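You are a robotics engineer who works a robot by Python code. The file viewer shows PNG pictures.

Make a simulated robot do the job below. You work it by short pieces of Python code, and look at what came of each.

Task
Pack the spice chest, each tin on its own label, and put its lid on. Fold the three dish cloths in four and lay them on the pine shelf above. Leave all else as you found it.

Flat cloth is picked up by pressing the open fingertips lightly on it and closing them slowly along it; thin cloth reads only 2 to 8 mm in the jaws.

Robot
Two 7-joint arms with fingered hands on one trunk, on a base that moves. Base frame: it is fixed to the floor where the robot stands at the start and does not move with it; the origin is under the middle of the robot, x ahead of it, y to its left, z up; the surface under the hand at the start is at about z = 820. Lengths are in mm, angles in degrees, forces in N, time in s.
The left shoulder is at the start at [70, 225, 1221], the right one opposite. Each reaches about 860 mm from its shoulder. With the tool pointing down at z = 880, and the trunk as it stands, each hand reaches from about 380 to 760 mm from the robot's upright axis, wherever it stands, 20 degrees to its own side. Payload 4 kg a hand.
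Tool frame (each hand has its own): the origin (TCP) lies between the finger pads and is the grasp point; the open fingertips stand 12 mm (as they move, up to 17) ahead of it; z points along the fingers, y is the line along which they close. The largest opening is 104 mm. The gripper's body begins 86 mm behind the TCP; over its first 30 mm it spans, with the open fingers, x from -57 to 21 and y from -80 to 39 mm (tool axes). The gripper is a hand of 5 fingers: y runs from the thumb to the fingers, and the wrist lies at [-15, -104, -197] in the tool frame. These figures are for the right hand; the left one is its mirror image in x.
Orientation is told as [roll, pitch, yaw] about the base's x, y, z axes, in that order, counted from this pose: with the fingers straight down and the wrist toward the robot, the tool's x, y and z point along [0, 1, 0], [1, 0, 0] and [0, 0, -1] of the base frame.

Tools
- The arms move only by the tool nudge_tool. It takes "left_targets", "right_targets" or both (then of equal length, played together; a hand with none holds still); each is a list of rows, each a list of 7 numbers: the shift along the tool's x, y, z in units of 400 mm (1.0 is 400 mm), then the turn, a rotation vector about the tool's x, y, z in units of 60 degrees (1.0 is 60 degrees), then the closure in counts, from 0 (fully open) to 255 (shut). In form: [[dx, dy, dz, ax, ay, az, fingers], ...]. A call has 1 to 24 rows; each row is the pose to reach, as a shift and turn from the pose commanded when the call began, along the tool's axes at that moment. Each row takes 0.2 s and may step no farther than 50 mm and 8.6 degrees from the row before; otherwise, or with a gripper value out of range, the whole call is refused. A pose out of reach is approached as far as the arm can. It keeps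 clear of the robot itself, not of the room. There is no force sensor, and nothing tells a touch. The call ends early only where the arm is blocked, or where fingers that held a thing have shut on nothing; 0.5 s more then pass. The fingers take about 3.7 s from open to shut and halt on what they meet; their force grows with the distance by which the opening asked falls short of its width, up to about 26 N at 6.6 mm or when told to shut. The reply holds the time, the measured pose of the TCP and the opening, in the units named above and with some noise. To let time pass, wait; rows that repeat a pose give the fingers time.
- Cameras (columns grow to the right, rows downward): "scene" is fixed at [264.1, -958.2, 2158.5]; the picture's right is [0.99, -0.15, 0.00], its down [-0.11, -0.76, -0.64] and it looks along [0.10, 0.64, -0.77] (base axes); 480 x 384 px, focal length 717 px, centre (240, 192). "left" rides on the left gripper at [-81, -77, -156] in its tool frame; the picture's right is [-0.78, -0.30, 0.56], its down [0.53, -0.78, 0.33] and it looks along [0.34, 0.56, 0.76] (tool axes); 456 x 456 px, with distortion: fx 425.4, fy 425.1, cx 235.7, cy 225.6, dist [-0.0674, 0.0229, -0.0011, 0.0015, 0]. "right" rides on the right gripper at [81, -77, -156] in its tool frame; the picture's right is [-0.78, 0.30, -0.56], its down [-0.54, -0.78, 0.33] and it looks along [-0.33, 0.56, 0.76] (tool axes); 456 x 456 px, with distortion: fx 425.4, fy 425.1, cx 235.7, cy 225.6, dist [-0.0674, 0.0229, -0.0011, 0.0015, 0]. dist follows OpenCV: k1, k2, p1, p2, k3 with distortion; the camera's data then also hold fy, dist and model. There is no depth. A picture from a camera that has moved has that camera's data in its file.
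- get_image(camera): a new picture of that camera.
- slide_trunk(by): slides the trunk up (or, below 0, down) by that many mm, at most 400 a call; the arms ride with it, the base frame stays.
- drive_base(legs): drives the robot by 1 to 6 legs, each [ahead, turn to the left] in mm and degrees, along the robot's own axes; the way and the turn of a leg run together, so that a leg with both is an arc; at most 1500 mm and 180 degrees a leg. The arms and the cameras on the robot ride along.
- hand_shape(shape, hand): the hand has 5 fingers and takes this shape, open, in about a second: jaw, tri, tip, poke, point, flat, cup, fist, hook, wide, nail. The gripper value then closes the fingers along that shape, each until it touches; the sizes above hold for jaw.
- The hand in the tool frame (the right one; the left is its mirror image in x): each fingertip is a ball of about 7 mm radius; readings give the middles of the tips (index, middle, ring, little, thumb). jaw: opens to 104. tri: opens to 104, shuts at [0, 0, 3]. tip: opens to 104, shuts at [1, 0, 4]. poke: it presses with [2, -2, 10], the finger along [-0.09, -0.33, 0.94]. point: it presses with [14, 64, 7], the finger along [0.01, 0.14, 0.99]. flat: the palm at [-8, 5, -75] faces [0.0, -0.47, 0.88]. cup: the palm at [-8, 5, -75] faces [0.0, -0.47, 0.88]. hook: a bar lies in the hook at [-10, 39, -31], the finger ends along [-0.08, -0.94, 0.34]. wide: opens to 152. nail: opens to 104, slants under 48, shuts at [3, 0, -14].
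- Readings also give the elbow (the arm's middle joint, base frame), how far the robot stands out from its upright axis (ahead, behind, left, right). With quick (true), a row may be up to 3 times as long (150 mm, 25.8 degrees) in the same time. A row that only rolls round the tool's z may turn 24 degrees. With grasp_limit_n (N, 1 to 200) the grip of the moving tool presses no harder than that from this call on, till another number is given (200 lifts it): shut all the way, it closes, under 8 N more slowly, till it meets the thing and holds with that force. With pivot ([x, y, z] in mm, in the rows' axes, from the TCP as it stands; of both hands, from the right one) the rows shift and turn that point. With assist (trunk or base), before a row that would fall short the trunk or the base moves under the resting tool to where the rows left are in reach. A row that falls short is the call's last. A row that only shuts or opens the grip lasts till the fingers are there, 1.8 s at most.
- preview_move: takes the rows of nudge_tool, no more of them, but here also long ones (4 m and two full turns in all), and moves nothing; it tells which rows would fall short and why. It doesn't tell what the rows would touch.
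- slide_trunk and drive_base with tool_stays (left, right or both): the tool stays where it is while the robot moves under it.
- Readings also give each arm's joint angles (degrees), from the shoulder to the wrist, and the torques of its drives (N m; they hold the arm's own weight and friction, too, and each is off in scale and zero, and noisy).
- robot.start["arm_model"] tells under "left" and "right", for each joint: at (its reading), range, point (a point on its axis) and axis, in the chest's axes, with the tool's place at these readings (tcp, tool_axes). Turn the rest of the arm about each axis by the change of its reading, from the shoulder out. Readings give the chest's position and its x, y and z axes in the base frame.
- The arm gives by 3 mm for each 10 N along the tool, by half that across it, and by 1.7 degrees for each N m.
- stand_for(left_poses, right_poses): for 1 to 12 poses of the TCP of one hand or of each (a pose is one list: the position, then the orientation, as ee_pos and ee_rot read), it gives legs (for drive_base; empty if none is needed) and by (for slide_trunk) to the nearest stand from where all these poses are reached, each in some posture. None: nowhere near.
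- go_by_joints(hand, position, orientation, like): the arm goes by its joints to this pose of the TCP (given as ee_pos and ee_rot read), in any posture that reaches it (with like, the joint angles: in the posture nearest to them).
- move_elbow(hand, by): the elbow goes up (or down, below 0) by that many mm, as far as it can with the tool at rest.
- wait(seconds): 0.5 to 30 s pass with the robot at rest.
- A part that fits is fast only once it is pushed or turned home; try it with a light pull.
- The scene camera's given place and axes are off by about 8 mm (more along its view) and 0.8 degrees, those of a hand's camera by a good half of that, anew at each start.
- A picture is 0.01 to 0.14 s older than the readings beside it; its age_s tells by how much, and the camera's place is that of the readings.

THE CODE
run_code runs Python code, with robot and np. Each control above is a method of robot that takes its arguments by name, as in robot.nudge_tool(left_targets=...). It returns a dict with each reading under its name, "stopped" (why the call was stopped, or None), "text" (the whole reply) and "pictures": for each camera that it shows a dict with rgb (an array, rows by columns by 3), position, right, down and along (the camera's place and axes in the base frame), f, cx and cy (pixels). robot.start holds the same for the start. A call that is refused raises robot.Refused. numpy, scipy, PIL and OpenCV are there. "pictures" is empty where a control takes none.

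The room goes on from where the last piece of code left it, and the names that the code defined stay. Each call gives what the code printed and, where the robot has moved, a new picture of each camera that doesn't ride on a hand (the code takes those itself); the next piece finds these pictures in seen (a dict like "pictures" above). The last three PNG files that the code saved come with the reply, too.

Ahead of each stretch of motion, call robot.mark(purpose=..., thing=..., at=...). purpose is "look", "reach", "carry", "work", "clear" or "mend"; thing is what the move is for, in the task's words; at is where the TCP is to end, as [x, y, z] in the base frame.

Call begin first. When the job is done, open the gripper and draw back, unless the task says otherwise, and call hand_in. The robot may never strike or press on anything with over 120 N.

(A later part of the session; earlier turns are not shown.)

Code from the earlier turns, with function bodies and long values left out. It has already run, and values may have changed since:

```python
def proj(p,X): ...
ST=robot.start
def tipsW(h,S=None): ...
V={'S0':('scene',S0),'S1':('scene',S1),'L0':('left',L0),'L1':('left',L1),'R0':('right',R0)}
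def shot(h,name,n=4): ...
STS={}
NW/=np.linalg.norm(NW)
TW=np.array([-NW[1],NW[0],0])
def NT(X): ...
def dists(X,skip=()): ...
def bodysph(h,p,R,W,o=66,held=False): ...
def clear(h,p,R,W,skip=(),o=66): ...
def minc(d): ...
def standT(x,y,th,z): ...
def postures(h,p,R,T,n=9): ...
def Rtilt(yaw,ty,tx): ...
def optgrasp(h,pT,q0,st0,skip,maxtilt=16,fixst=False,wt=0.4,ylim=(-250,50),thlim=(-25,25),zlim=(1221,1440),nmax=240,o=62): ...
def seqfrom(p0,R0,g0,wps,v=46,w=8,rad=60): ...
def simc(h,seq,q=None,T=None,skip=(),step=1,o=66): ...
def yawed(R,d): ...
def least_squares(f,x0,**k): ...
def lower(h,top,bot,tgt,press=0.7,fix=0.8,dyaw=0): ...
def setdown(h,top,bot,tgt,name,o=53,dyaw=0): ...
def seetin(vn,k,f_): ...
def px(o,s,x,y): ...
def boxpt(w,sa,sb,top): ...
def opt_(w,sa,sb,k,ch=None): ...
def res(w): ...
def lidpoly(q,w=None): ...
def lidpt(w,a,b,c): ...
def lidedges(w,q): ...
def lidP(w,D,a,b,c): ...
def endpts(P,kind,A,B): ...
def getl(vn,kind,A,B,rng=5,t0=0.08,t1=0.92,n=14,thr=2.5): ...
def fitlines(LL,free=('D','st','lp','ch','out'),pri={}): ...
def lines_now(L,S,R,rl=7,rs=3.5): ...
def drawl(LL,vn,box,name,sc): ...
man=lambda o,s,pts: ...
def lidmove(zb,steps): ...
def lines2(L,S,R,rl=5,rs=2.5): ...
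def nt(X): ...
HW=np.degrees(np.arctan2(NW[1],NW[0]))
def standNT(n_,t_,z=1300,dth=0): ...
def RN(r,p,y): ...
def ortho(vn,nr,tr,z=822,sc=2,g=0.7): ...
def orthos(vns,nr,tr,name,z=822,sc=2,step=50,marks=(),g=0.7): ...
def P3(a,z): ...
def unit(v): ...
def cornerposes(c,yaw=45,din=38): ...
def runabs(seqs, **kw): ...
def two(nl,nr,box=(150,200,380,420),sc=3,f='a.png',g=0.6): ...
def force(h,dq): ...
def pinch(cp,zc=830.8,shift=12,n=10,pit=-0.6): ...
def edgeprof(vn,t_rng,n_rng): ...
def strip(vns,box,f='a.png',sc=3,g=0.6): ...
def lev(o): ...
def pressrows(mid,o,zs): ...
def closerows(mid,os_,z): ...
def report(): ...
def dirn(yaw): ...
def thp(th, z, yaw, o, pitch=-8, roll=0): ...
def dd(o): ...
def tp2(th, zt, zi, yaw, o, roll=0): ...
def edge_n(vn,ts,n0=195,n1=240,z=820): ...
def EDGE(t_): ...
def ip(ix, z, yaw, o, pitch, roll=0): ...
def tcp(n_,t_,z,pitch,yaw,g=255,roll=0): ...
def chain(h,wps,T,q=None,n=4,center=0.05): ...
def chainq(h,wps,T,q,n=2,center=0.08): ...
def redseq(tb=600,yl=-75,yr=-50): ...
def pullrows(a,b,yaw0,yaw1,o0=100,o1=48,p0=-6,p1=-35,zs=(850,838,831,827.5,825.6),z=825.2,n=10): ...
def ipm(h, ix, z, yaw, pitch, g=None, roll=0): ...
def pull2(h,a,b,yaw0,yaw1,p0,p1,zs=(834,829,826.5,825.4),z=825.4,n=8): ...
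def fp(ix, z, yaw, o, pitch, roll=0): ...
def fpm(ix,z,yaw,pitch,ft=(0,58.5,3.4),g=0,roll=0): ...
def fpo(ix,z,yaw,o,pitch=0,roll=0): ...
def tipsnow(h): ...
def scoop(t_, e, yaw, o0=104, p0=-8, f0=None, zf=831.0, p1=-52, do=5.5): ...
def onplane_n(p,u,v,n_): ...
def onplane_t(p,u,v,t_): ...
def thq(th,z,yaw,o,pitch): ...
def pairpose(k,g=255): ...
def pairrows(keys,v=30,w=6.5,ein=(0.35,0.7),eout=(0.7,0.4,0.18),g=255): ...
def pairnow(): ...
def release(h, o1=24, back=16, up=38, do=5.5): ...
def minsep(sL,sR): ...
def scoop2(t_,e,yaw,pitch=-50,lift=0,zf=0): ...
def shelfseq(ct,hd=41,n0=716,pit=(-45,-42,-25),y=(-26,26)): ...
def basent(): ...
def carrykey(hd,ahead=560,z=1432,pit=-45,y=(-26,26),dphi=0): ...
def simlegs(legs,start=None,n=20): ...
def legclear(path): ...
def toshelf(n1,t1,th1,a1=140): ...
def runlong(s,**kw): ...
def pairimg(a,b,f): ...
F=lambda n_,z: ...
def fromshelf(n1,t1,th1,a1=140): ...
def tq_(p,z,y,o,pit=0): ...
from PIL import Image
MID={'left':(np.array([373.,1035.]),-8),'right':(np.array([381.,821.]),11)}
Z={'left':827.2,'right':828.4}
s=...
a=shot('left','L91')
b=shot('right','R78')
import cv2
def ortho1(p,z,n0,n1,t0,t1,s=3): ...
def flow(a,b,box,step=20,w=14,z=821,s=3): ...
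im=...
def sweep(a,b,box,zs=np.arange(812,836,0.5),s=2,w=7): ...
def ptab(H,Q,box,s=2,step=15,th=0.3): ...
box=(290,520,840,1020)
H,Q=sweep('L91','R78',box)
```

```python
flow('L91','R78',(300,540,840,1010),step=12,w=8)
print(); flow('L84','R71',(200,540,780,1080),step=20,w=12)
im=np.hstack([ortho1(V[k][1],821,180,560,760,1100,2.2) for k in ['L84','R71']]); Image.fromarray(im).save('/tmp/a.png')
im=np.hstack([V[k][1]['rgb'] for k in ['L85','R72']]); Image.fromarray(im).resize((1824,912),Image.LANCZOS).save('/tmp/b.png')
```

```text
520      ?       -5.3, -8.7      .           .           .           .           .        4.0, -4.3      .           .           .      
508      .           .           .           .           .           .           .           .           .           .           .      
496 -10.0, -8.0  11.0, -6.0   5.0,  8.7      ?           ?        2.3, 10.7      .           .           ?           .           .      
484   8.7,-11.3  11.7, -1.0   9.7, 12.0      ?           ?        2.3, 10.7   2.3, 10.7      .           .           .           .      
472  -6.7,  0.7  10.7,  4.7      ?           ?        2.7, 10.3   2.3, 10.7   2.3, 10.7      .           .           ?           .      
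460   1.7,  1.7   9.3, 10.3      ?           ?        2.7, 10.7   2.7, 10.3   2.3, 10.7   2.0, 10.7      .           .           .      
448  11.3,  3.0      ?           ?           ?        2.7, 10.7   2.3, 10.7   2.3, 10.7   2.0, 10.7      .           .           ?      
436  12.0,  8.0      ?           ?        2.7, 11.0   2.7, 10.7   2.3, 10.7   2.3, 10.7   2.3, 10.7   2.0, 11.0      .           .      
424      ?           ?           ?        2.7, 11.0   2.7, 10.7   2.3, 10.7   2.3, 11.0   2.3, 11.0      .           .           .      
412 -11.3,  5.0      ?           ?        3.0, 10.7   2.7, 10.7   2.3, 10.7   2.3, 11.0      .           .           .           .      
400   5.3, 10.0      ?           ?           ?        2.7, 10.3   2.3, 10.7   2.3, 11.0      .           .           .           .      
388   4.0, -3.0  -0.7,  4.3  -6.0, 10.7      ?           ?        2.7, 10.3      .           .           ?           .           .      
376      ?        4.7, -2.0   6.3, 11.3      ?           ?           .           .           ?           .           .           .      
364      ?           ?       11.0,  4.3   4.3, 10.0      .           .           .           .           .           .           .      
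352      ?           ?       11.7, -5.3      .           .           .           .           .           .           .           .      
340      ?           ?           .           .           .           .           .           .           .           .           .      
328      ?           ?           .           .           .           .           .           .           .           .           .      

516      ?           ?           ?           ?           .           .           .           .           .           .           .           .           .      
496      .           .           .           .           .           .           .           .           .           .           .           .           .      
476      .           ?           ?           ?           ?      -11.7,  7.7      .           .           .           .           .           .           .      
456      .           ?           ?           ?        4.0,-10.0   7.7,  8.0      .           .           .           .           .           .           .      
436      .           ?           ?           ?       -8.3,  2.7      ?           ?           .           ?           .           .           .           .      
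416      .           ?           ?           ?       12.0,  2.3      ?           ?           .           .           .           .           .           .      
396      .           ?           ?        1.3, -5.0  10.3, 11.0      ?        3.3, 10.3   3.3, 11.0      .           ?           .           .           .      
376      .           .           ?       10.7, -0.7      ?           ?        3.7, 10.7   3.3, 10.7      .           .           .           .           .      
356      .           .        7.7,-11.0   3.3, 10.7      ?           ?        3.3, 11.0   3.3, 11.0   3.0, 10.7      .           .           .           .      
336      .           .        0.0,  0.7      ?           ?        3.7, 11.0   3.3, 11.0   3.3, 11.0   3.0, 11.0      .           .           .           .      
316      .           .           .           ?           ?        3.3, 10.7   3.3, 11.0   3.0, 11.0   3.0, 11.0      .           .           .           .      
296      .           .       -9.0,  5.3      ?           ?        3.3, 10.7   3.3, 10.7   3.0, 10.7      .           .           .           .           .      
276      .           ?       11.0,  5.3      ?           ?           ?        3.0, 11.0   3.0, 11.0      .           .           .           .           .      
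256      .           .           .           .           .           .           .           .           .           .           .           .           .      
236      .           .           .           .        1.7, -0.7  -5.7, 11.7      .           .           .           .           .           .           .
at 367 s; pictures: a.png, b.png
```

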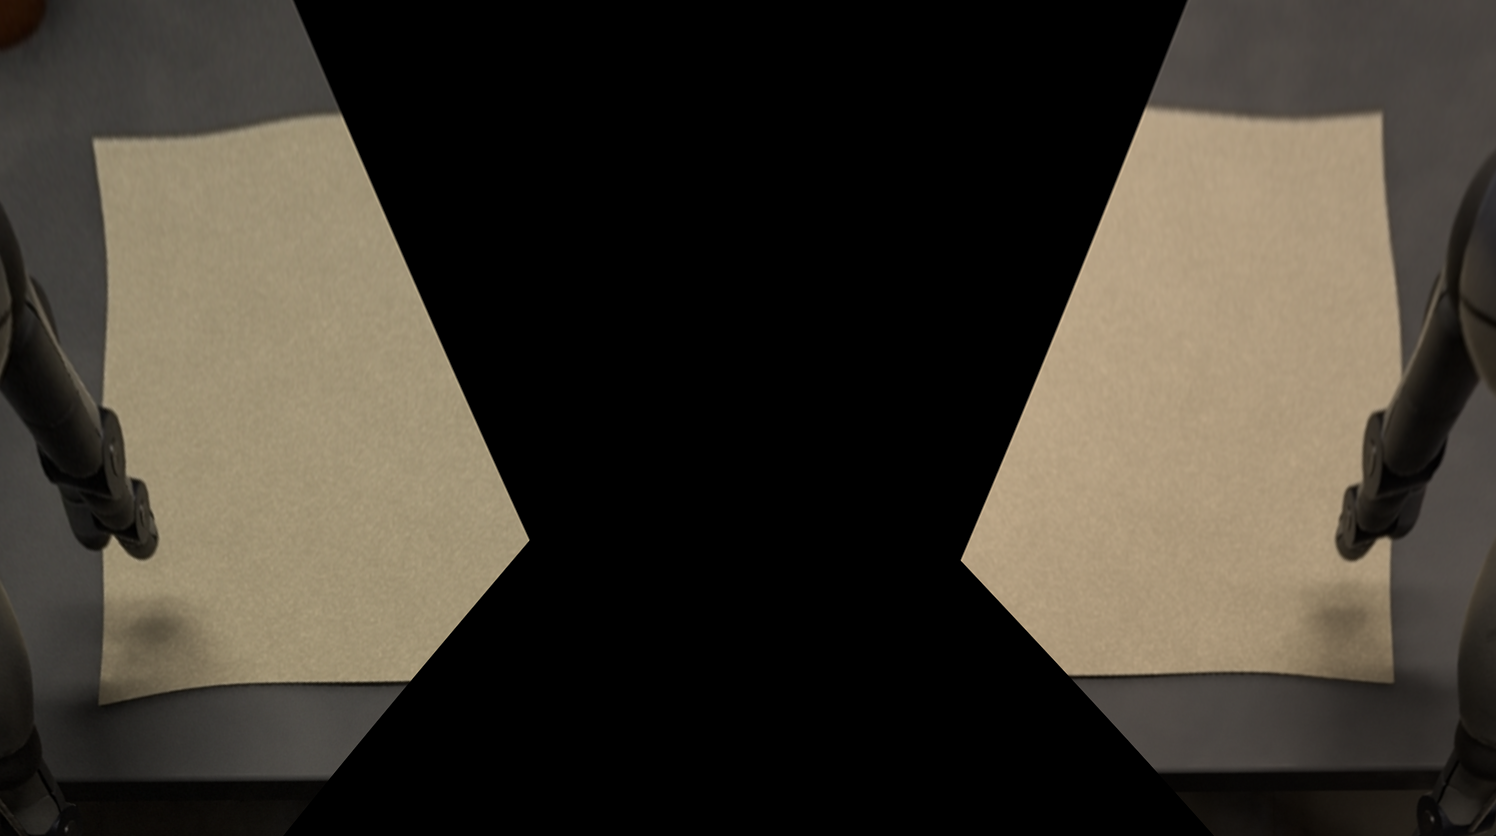

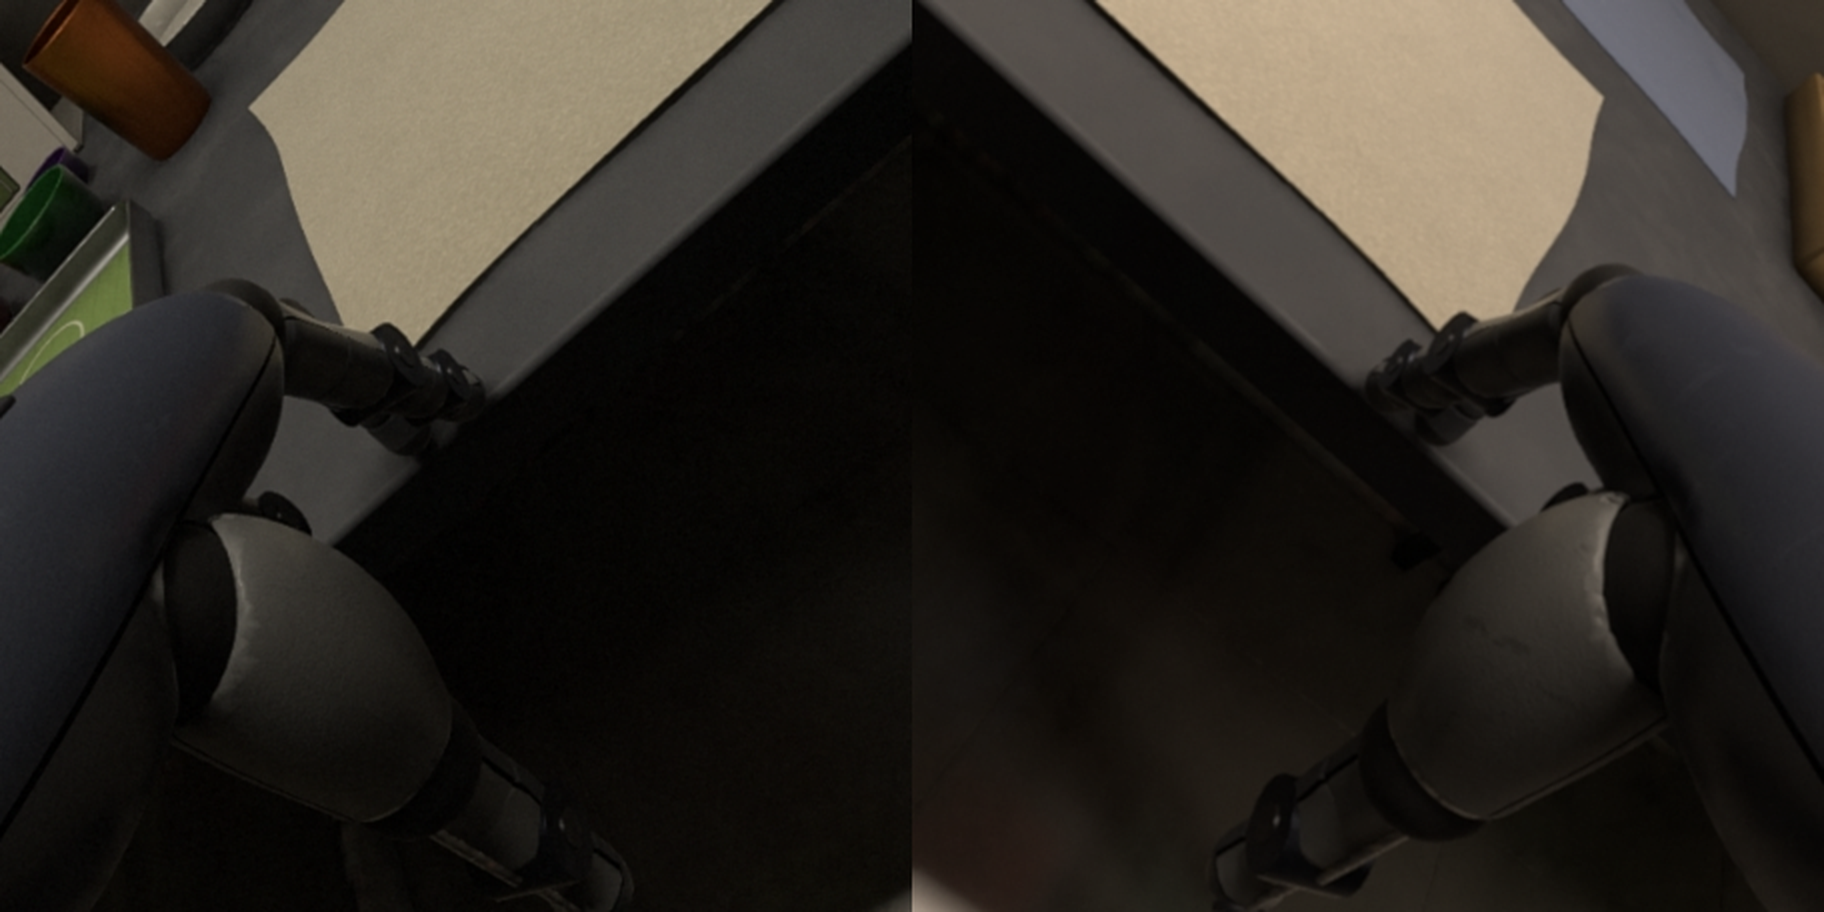

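```python
for k,S in STS.items():
    if k[0]=='S': continue
    h='left' if k[0]=='L' else 'right'
    if S['time_s']<120: continue
    p=NT(np.array(S[h+'_ee_pos'],float))[0]; tp=NT(tipsW(h,S)) if True else 0
    print(k,S['time_s'],S.get(h+'_shape'),p.round(1).tolist(),'pit',S[h+'_ee_rot'][1],'yaw',round(S[h+'_ee_rot'][2]-HW),'o',S[h+'_opening'],'ix',tp[0].round(1).tolist(),'th',tp[4].round(1).tolist())
```

```text
1.4 yaw 12 o 93.8 ix [371.4, 487.5, 867.1] th [257.9, 454.2, 871.2]
L58 215.9 tri [310.1, 697.2, 831.3] pit 1.3 yaw -10 o 95.8 ix [366.2, 680.0, 826.9] th [252.4, 707.4, 830.5]
R42 215.9 tri [300.0, 467.9, 832.9] pit 0.6 yaw 12 o 95.2 ix [355.5, 489.3, 829.0] th [241.8, 455.5, 831.7]
L59 221.9 tri [299.5, 697.2, 831.6] pit 1.3 yaw -10 o 96.0 ix [354.9, 678.6, 827.6] th [241.8, 707.4, 830.8]
R43 221.9 tri [271.8, 467.4, 833.4] pit 1.0 yaw 12 o 95.2 ix [327.2, 488.8, 829.1] th [213.6, 455.0, 832.6]
L60 228.1 tri [339.0, 690.1, 834.2] pit 0.5 yaw -10 o 25.8 ix [355.9, 678.8, 831.2] th [324.2, 692.5, 832.3]
R44 228.1 tri [311.9, 473.6, 834.2] pit 0.8 yaw 12 o 24.9 ix [324.7, 484.9, 831.2] th [296.5, 470.9, 832.6]
L61 228.1 tri [339.0, 690.1, 834.2] pit 0.5 yaw -10 o 25.8 ix [355.9, 678.8, 831.2] th [324.2, 692.5, 832.3]
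R45 228.1 tri [311.9, 473.6, 834.2] pit 0.8 yaw 12 o 24.9 ix [324.7, 484.9, 831.2] th [296.5, 470.9, 832.6]
L62 233.3 tri [222.5, 708.3, 867.5] pit -2.1 yaw -8 o 97.7 ix [276.0, 691.9, 865.4] th [164.4, 717.0, 863.3]
R46 233.3 tri [198.6, 486.7, 867.2] pit -2.3 yaw 10 o 102.2 ix [254.0, 505.9, 866.3] th [139.5, 476.3, 863.1]
L63 240.5 tri [157.3, 713.3, 821.6] pit -8.2 yaw -8 o 97.2 ix [214.6, 696.3, 827.4] th [100.0, 721.9, 811.2]
R47 240.5 tri [161.6, 483.1, 822.9] pit -8.5 yaw 10 o 103.3 ix [218.0, 503.1, 828.6] th [103.4, 472.4, 812.3]
L64 246.4 tri [156.7, 715.5, 821.6] pit -7.9 yaw -8 o 97.2 ix [214.0, 698.3, 827.1] th [99.3, 724.2, 811.5]
R48 246.4 tri [159.4, 480.9, 822.7] pit -8.3 yaw 10 o 103.9 ix [215.8, 500.8, 828.2] th [101.1, 470.3, 812.3]
L65 254.8 tri [202.5, 706.3, 829.0] pit -48.8 yaw -8 o 0.0 ix [208.1, 696.6, 829.9] th [200.7, 706.4, 821.2]
R49 254.8 tri [205.5, 490.8, 829.7] pit -50.0 yaw 10 o 0.0 ix [210.7, 501.3, 830.2] th [202.5, 490.9, 821.8]
R50 258.3 tri [190.1, 487.4, 806.9] pit -50.0 yaw 10 o 59.4 ix [214.7, 501.3, 833.4] th [168.8, 482.3, 775.2]
R51 261.8 tri [202.5, 491.5, 828.2] pit -50.0 yaw 10 o 0.0 ix [205.6, 502.3, 828.0] th [199.8, 490.9, 818.2]
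L66 267.2 tri [423.0, 580.1, 1090.7] pit -30.4 yaw -78 o 0.0 ix [414.0, 577.4, 1087.9] th [421.7, 584.6, 1083.5]
R52 267.2 tri [210.3, 581.8, 1088.0] pit -30.1 yaw -42 o 0.0 ix [220.7, 586.9, 1086.0] th [208.1, 585.9, 1080.4]
L67 271.5 tri [431.3, 416.4, 913.8] pit -25.1 yaw -78 o 0.0 ix [422.2, 413.9, 911.0] th [429.8, 421.6, 907.1]
R53 271.5 tri [219.4, 416.7, 914.3] pit -25.3 yaw -55 o 0.0 ix [229.8, 420.5, 911.4] th [217.8, 421.7, 907.1]
L68 274.1 tri [423.9, 557.3, 850.3] pit -20.0 yaw -78 o 0.0 ix [414.7, 555.1, 847.4] th [423.1, 561.1, 844.8]
R54 274.1 tri [212.4, 538.4, 850.1] pit -20.3 yaw -58 o 0.0 ix [222.9, 542.0, 847.0] th [210.8, 543.9, 843.3]
L69 278.3 tri [418.1, 589.5, 880.1] pit -17.0 yaw -78 o 39.2 ix [413.9, 560.7, 883.7] th [413.3, 615.3, 869.1]
R55 278.3 tri [198.0, 565.1, 880.1] pit -17.1 yaw -58 o 39.2 ix [219.6, 546.1, 884.5] th [183.7, 587.2, 868.3]
R56 278.3 tri [198.0, 565.1, 880.1] pit -17.1 yaw -58 o 39.2 ix [219.6, 546.1, 884.5] th [183.7, 587.2, 868.3]
L70 282.0 tri [203.0, 532.5, 813.9] pit -49.9 yaw -26 o 48.7 ix [220.0, 514.0, 836.0] th [186.6, 540.6, 788.1]
R57 282.0 tri [207.5, 467.9, 820.2] pit -50.3 yaw 26 o 58.0 ix [226.6, 487.0, 845.4] th [188.0, 459.0, 789.8]
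L71 284.9 tri [202.8, 540.0, 829.7] pit -50.0 yaw -26 o 0.0 ix [204.4, 528.0, 829.2] th [198.6, 540.5, 816.7]
R58 284.9 tri [203.9, 460.9, 832.7] pit -50.0 yaw 26 o 0.0 ix [202.5, 472.2, 832.3] th [200.7, 458.9, 821.2]
L72 289.4 tri [313.3, 569.5, 1434.0] pit -45.1 yaw -41 o 0.0 ix [312.0, 557.6, 1432.9] th [309.6, 570.2, 1425.2]
R59 289.4 tri [293.0, 491.7, 1434.7] pit -44.7 yaw 11 o 0.0 ix [297.6, 503.2, 1434.0] th [290.1, 490.8, 1426.5]
L73 301.0 tri [635.0, -555.1, 1434.4] pit -45.1 yaw -33 o 0.0 ix [635.5, -567.1, 1433.4] th [631.3, -554.9, 1425.6]
R60 301.0 tri [627.6, -635.3, 1434.9] pit -45.0 yaw 20 o 0.0 ix [630.8, -623.7, 1435.4] th [624.3, -634.7, 1426.2]
L74 306.7 tri [886.7, -649.0, 1262.4] pit -38.0 yaw -26 o 0.0 ix [888.4, -660.7, 1260.6] th [882.0, -648.9, 1254.1]
R61 306.7 tri [886.8, -727.2, 1262.4] pit -38.1 yaw 26 o 0.0 ix [887.7, -715.0, 1260.9] th [883.4, -729.0, 1254.3]
L75 309.0 tri [750.7, -649.0, 1207.6] pit -25.2 yaw -26 o 0.0 ix [751.8, -660.5, 1204.3] th [744.4, -648.1, 1200.5]
R62 309.0 tri [752.2, -726.3, 1207.6] pit -25.3 yaw 26 o 0.0 ix [752.6, -714.3, 1204.7] th [746.7, -728.1, 1200.9]
L76 313.6 tri [728.9, -632.0, 1249.6] pit -25.1 yaw -22 o 39.5 ix [749.3, -650.3, 1256.6] th [707.5, -621.7, 1234.0]
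R63 313.6 tri [738.3, -748.9, 1249.5] pit -25.0 yaw 31 o 38.4 ix [756.0, -727.7, 1257.0] th [718.2, -760.4, 1235.1]
L77 313.6 tri [728.9, -632.0, 1249.6] pit -25.1 yaw -22 o 39.5 ix [749.3, -650.3, 1256.6] th [707.5, -621.7, 1234.0]
R64 313.6 tri [738.3, -748.9, 1249.5] pit -25.0 yaw 31 o 38.4 ix [756.0, -727.7, 1257.0] th [718.2, -760.4, 1235.1]
L78 315.7 tri [639.5, -545.2, 1275.5] pit -22.0 yaw -35 o 69.2 ix [667.2, -575.7, 1287.4] th [608.6, -523.2, 1256.1]
R65 315.7 tri [743.6, -737.9, 1197.3] pit -35.0 yaw 8 o 30.8 ix [763.6, -727.2, 1206.8] th [726.4, -740.5, 1181.2]
L79 318.2 tri [639.7, -545.2, 1275.3] pit -22.0 yaw -35 o 69.2 ix [667.4, -575.7, 1287.2] th [608.8, -523.2, 1255.9]
R66 318.2 tri [760.7, -736.7, 1191.4] pit -35.2 yaw 8 o 0.0 ix [764.3, -727.0, 1189.5] th [758.1, -737.8, 1184.5]
L80 319.6 tri [639.8, -545.2, 1275.3] pit -22.0 yaw -35 o 69.2 ix [667.5, -575.7, 1287.2] th [608.9, -523.2, 1255.9]
R67 319.6 tri [769.0, -737.1, 1209.3] pit -35.2 yaw 8 o 0.0 ix [770.7, -728.7, 1206.4] th [767.7, -736.7, 1203.1]
L81 327.9 tri [638.7, -544.8, 1275.7] pit -22.0 yaw -35 o 69.2 ix [666.5, -575.3, 1287.6] th [607.9, -522.8, 1256.3]
R68 327.9 tri [727.2, -728.6, 1173.0] pit -12.2 yaw 8 o 92.1 ix [777.6, -712.9, 1180.6] th [676.5, -736.4, 1158.8]
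L82 329.8 tri [639.6, -545.3, 1275.3] pit -22.0 yaw -35 o 69.2 ix [667.3, -575.8, 1287.2] th [608.7, -523.3, 1255.9]
R69 329.8 tri [661.0, -744.4, 1272.8] pit -21.7 yaw 22 o 92.1 ix [704.5, -717.9, 1288.9] th [616.4, -762.7, 1250.4]
L83 341.9 tri [315.7, 913.0, 1275.3] pit -22.0 yaw -42 o 69.2 ix [339.4, 879.3, 1287.2] th [287.8, 938.7, 1255.9]
R70 341.9 tri [312.4, 711.8, 1272.9] pit -21.6 yaw 14 o 92.1 ix [358.9, 732.5, 1289.0] th [265.8, 699.2, 1250.6]
L84 345.0 tri [218.5, 1043.3, 868.0] pit -3.0 yaw -8 o 100.8 ix [273.6, 1027.1, 868.2] th [158.9, 1051.5, 863.2]
R71 345.0 tri [224.4, 809.9, 867.9] pit -3.0 yaw 10 o 98.0 ix [275.4, 828.3, 867.2] th [166.2, 799.4, 862.2]
L85 348.7 tri [153.7, 1047.4, 821.2] pit -8.1 yaw -8 o 100.2 ix [208.6, 1031.2, 826.5] th [94.8, 1055.4, 811.1]
R72 348.7 tri [156.3, 807.6, 822.8] pit -8.3 yaw 10 o 98.3 ix [212.1, 825.4, 827.9] th [98.9, 797.7, 811.7]
L86 353.4 tri [340.4, 1044.2, 831.1] pit 1.2 yaw -8 o 100.5 ix [395.4, 1028.0, 827.1] th [280.7, 1052.5, 830.8]
R73 353.4 tri [346.7, 805.0, 833.1] pit 1.0 yaw 10 o 103.0 ix [402.5, 822.9, 828.8] th [288.3, 794.8, 831.5]
L87 356.7 tri [370.4, 1035.3, 830.6] pit 0.1 yaw -8 o 57.4 ix [404.8, 1022.8, 825.6] th [335.0, 1040.5, 827.9]
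R74 356.7 tri [379.3, 821.1, 832.3] pit 0.1 yaw 11 o 56.8 ix [410.6, 835.4, 828.2] th [345.0, 814.7, 829.3]
L88 356.7 tri [370.4, 1035.3, 830.6] pit 0.1 yaw -8 o 57.4 ix [404.8, 1022.8, 825.6] th [335.0, 1040.5, 827.9]
R75 356.7 tri [379.3, 821.1, 832.3] pit 0.1 yaw 11 o 56.8 ix [410.6, 835.4, 828.2] th [345.0, 814.7, 829.3]
L89 356.7 tri [370.4, 1035.3, 830.6] pit 0.1 yaw -8 o 57.4 ix [404.8, 1022.8, 825.6] th [335.0, 1040.5, 827.9]
R76 356.7 tri [379.3, 821.1, 832.3] pit 0.1 yaw 11 o 56.8 ix [410.6, 835.4, 828.2] th [345.0, 814.7, 829.3]
L90 361.6 tip [373.2, 1034.4, 829.3] pit -0.3 yaw -8 o 96.6 ix [430.4, 1024.7, 827.6] th [314.0, 1042.3, 828.4]
R77 361.6 tip [380.6, 820.9, 830.2] pit -0.4 yaw 11 o 94.9 ix [435.2, 832.4, 827.9] th [323.0, 809.5, 828.9]
L91 367.5 tip [374.2, 1034.7, 829.9] pit -0.2 yaw -8 o 80.1 ix [418.8, 1028.4, 826.7] th [320.9, 1042.4, 828.6]
R78 367.5 tip [380.7, 821.3, 831.5] pit -0.2 yaw 11 o 82.3 ix [429.0, 830.4, 828.5] th [334.0, 811.8, 827.0]
at 367 s; pictures: none, as the robot has not moved
```

```python
for k,S in STS.items():
    if k[0]=='S': continue
    h='left' if k[0]=='L' else 'right'
    if not 120<S['time_s']<216: continue
    p=NT(np.array(S[h+'_ee_pos'],float))[0]; tp=NT(tipsW(h,S))
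    print(k,S['time_s'],S.get(h+'_shape'),p.round().astype(int).tolist(),'pit',S[h+'_ee_rot'][1],'yaw',round(S[h+'_ee_rot'][2]-HW),'o',S[h+'_opening'],'ix',tp[0].round(1).tolist(),'th',tp[4].round(1).tolist())
```

```text
R14 123.5 tri [450, -376, 936] pit -0.1 yaw 45 o 50.7 ix [466.6, -345.8, 932.3] th [426.8, -400.4, 932.6]
L28 123.5 tri [443, 135, 999] pit -14.1 yaw -90 o 50.4 ix [434.0, 103.4, 1004.3] th [443.1, 166.3, 987.9]
R15 126.8 tri [451, -376, 908] pit 0.0 yaw 45 o 21.0 ix [455.9, -358.5, 904.4] th [438.2, -387.7, 904.7]
R16 128.3 tri [451, -376, 952] pit 0.1 yaw 45 o 17.6 ix [454.0, -359.8, 948.1] th [439.1, -387.9, 949.3]
L29 128.3 tri [443, 135, 999] pit -14.1 yaw -90 o 50.4 ix [433.9, 103.2, 1004.0] th [443.0, 166.1, 987.6]
R17 131.5 tri [398, -120, 981] pit -0.2 yaw -31 o 17.9 ix [414.8, -119.2, 976.9] th [383.9, -111.5, 978.0]
L30 131.5 tri [443, 135, 999] pit -14.1 yaw -90 o 50.4 ix [433.8, 103.6, 1004.1] th [443.0, 166.6, 987.7]
R18 132.9 tri [398, -116, 944] pit -1.3 yaw -30 o 18.2 ix [415.0, -116.0, 941.9] th [383.9, -108.0, 940.4]
L31 132.9 tri [443, 135, 999] pit -14.1 yaw -90 o 50.4 ix [433.9, 103.5, 1003.9] th [443.1, 166.4, 987.5]
R19 134.5 tri [399, -116, 933] pit -1.5 yaw -30 o 18.2 ix [415.6, -115.5, 931.5] th [384.4, -107.8, 929.8]
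L32 134.5 tri [443, 135, 999] pit -14.1 yaw -90 o 50.4 ix [433.9, 103.5, 1004.0] th [443.1, 166.4, 987.6]
R20 136.0 tri [399, -116, 918] pit -1.6 yaw -30 o 18.5 ix [415.3, -115.7, 915.9] th [383.9, -107.2, 915.7]
L33 136.0 tri [442, 135, 999] pit -14.1 yaw -90 o 50.4 ix [433.3, 103.7, 1004.1] th [442.5, 166.7, 987.7]
L34 140.4 tri [427, 114, 1150] pit 5.9 yaw -56 o 45.9 ix [435.1, 85.4, 1143.2] th [408.8, 139.9, 1149.5]
R21 140.4 tri [355, -259, 1151] pit 6.1 yaw 34 o 45.4 ix [374.7, -236.4, 1143.6] th [329.1, -276.7, 1150.6]
L35 152.9 tri [302, 926, 1150] pit 5.9 yaw -46 o 45.9 ix [315.2, 899.7, 1143.1] th [280.0, 948.9, 1149.4]
R22 152.9 tri [296, 546, 1151] pit 6.1 yaw 44 o 45.4 ix [311.6, 572.0, 1143.4] th [273.6, 524.4, 1150.4]
L36 155.5 tri [284, 700, 850] pit -1.3 yaw -49 o 42.8 ix [295.6, 673.1, 846.7] th [264.5, 723.4, 846.2]
R23 155.5 tri [272, 496, 850] pit -1.3 yaw 41 o 42.6 ix [287.8, 519.8, 846.2] th [249.7, 476.6, 845.1]
L37 156.7 tri [282, 702, 832] pit -0.5 yaw -49 o 42.8 ix [293.2, 674.3, 828.7] th [262.2, 724.6, 829.1]
R24 156.7 tri [272, 496, 833] pit -0.6 yaw 41 o 42.6 ix [287.5, 519.8, 829.3] th [249.5, 476.6, 828.9]
L38 157.3 tri [281, 701, 832] pit -0.4 yaw -49 o 42.8 ix [292.6, 674.0, 828.5] th [261.6, 724.2, 829.0]
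R25 157.3 tri [271, 496, 832] pit -0.5 yaw 41 o 42.6 ix [287.3, 520.0, 828.8] th [249.3, 476.2, 829.2]
L39 160.3 tri [289, 692, 832] pit -0.5 yaw -49 o 0.0 ix [281.1, 685.7, 828.2] th [286.5, 694.4, 827.8]
R26 160.3 tri [280, 503, 831] pit -0.5 yaw 41 o 0.0 ix [272.8, 509.8, 829.1] th [275.2, 500.4, 830.7]
L40 163.2 tri [282, 702, 848] pit -0.5 yaw -49 o 51.0 ix [296.2, 670.7, 843.4] th [258.9, 727.1, 845.3]
R27 163.2 tri [281, 504, 851] pit -0.6 yaw 41 o 0.0 ix [273.5, 509.4, 848.5] th [278.4, 499.8, 850.8]
L41 165.0 tri [294, 687, 832] pit -1.0 yaw -49 o 68.3 ix [313.4, 649.0, 828.8] th [265.0, 720.7, 829.4]
L42 167.3 tri [305, 673, 832] pit -1.6 yaw -49 o 33.9 ix [314.5, 648.0, 829.3] th [291.0, 690.4, 830.0]
L43 169.0 tri [311, 666, 832] pit -4.6 yaw -49 o 13.4 ix [314.2, 648.6, 828.5] th [304.4, 674.5, 829.1]
L44 173.7 tip [384, 697, 852] pit -0.6 yaw -12 o 103.6 ix [441.2, 684.6, 850.0] th [325.4, 709.5, 849.5]
R28 173.7 tip [374, 483, 854] pit -0.3 yaw 4 o 98.8 ix [433.6, 488.4, 853.0] th [315.5, 478.7, 852.5]
L45 178.5 tip [384, 693, 832] pit 0.1 yaw -12 o 23.0 ix [391.9, 689.3, 830.9] th [373.2, 694.4, 831.7]
R29 178.5 tip [377, 484, 831] pit -0.7 yaw 4 o 82.9 ix [424.1, 486.6, 827.7] th [313.5, 479.9, 831.2]
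L46 178.5 tip [384, 693, 832] pit 0.1 yaw -12 o 23.0 ix [391.9, 689.3, 830.9] th [373.2, 694.4, 831.7]
R30 178.5 tip [377, 484, 831] pit -0.7 yaw 4 o 82.9 ix [424.1, 486.6, 827.7] th [313.5, 479.9, 831.2]
L47 181.9 tip [324, 700, 872] pit -8.1 yaw -30 o 40.3 ix [349.4, 685.1, 872.2] th [299.9, 714.3, 865.0]
R31 181.9 tip [304, 497, 872] pit -8.0 yaw 25 o 40.9 ix [329.9, 508.7, 871.8] th [278.7, 484.7, 865.8]
L48 181.9 tip [324, 700, 872] pit -8.1 yaw -30 o 40.3 ix [349.4, 685.1, 872.2] th [299.9, 714.3, 865.0]
R32 181.9 tip [304, 497, 872] pit -8.0 yaw 25 o 40.9 ix [329.9, 508.7, 871.8] th [278.7, 484.7, 865.8]
L49 184.7 tip [328, 698, 836] pit -7.9 yaw -45 o 39.5 ix [347.3, 679.8, 836.0] th [308.5, 718.6, 829.4]
R33 184.7 tip [304, 508, 836] pit -7.7 yaw 42 o 39.8 ix [324.2, 526.9, 835.9] th [284.7, 489.1, 830.3]
L50 186.0 tip [334, 693, 834] pit -8.1 yaw -45 o 21.8 ix [347.3, 679.8, 832.7] th [320.9, 704.0, 829.4]
R34 186.0 tip [310, 514, 835] pit -7.9 yaw 42 o 26.3 ix [324.5, 526.3, 833.1] th [295.9, 501.8, 830.2]
L51 187.4 tip [329, 698, 833] pit 2.5 yaw -45 o 39.2 ix [347.5, 678.7, 828.0] th [309.3, 718.1, 831.1]
R35 187.4 tip [306, 509, 834] pit 2.6 yaw 42 o 39.2 ix [324.8, 525.8, 827.9] th [285.1, 489.7, 831.9]
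L52 189.2 tip [322, 704, 832] pit 0.6 yaw -45 o 27.4 ix [336.2, 688.8, 827.8] th [308.2, 718.4, 829.9]
R36 189.2 tip [300, 504, 832] pit 1.4 yaw 42 o 13.7 ix [306.3, 512.0, 829.4] th [292.7, 498.9, 829.5]
L53 197.0 tip [258, 706, 858] pit -5.8 yaw -10 o 98.6 ix [313.1, 695.9, 860.4] th [202.1, 715.4, 849.9]
R37 197.0 tip [244, 476, 858] pit -5.7 yaw 15 o 100.8 ix [298.3, 488.9, 860.7] th [188.4, 461.5, 850.7]
L54 200.5 tip [185, 709, 810] pit -34.9 yaw -10 o 77.0 ix [230.7, 700.7, 838.2] th [159.4, 714.0, 788.3]
R38 200.5 tip [189, 478, 810] pit -34.9 yaw 18 o 58.5 ix [218.5, 489.4, 827.4] th [168.3, 472.7, 791.5]
L55 200.5 tip [185, 709, 810] pit -34.9 yaw -10 o 77.0 ix [230.7, 700.7, 838.2] th [159.4, 714.0, 788.3]
R39 200.5 tip [189, 478, 810] pit -34.9 yaw 18 o 58.5 ix [218.5, 489.4, 827.4] th [168.3, 472.7, 791.5]
L56 206.7 tip [170, 717, 803] pit -29.9 yaw -10 o 85.4 ix [213.8, 709.6, 825.3] th [128.0, 725.5, 776.3]
R40 206.7 tip [187, 476, 813] pit -30.2 yaw 18 o 55.2 ix [216.5, 486.3, 826.4] th [158.8, 465.8, 792.3]
L57 211.8 tri [332, 697, 873] pit 1.2 yaw -10 o 97.4 ix [386.0, 678.1, 867.7] th [272.0, 707.1, 873.5]
R41 211.8 tri [316, 467, 871] pit 1.4 yaw 12 o 93.8 ix [371.4, 487.5, 867.1] th [257.9, 454.2, 871.2]
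L58 215.9 tri [310, 697, 831] pit 1.3 yaw -10 o 95.8 ix [366.2, 680.0, 826.9] th [252.4, 707.4, 830.5]
R42 215.9 tri [300, 468, 833] pit 0.6 yaw 12 o 95.2 ix [355.5, 489.3, 829.0] th [241.8, 455.5, 831.7]
at 367 s; pictures: none, as the robot has not moved
```

```python
from PIL import ImageDraw
def sheet(keys,fn,cols=4):
    ims=[]
    for k in keys:
        a=V[k][1]['rgb'].astype(float); a=(255*(a/255)**0.6).astype(np.uint8); im=Image.fromarray(a); ImageDraw.Draw(im).text((5,5),k,fill=(255,255,0)); ims.append(np.array(im))
    while len(ims)%cols: ims.append(ims[0]*0)
    Image.fromarray(np.vstack([np.hstack(ims[i:i+cols]) for i in range(0,len(ims),cols)])).save(fn)
sheet(['L38','R25','L39','R26','L40','R27','L41','L42','L43','L44','R28','L45'],'/tmp/a.png')
sheet(['L45','R29','L47','R31','L50','R34','L52','R36','L53','R37','L54','R38'],'/tmp/b.png')
sheet(['L56','R40','L57','R41','L58','R42','L59','R43','L60','R44','L62','R46'],'/tmp/c.png')
```

```text
at 367 s; pictures: a.png, b.png, c.png
```

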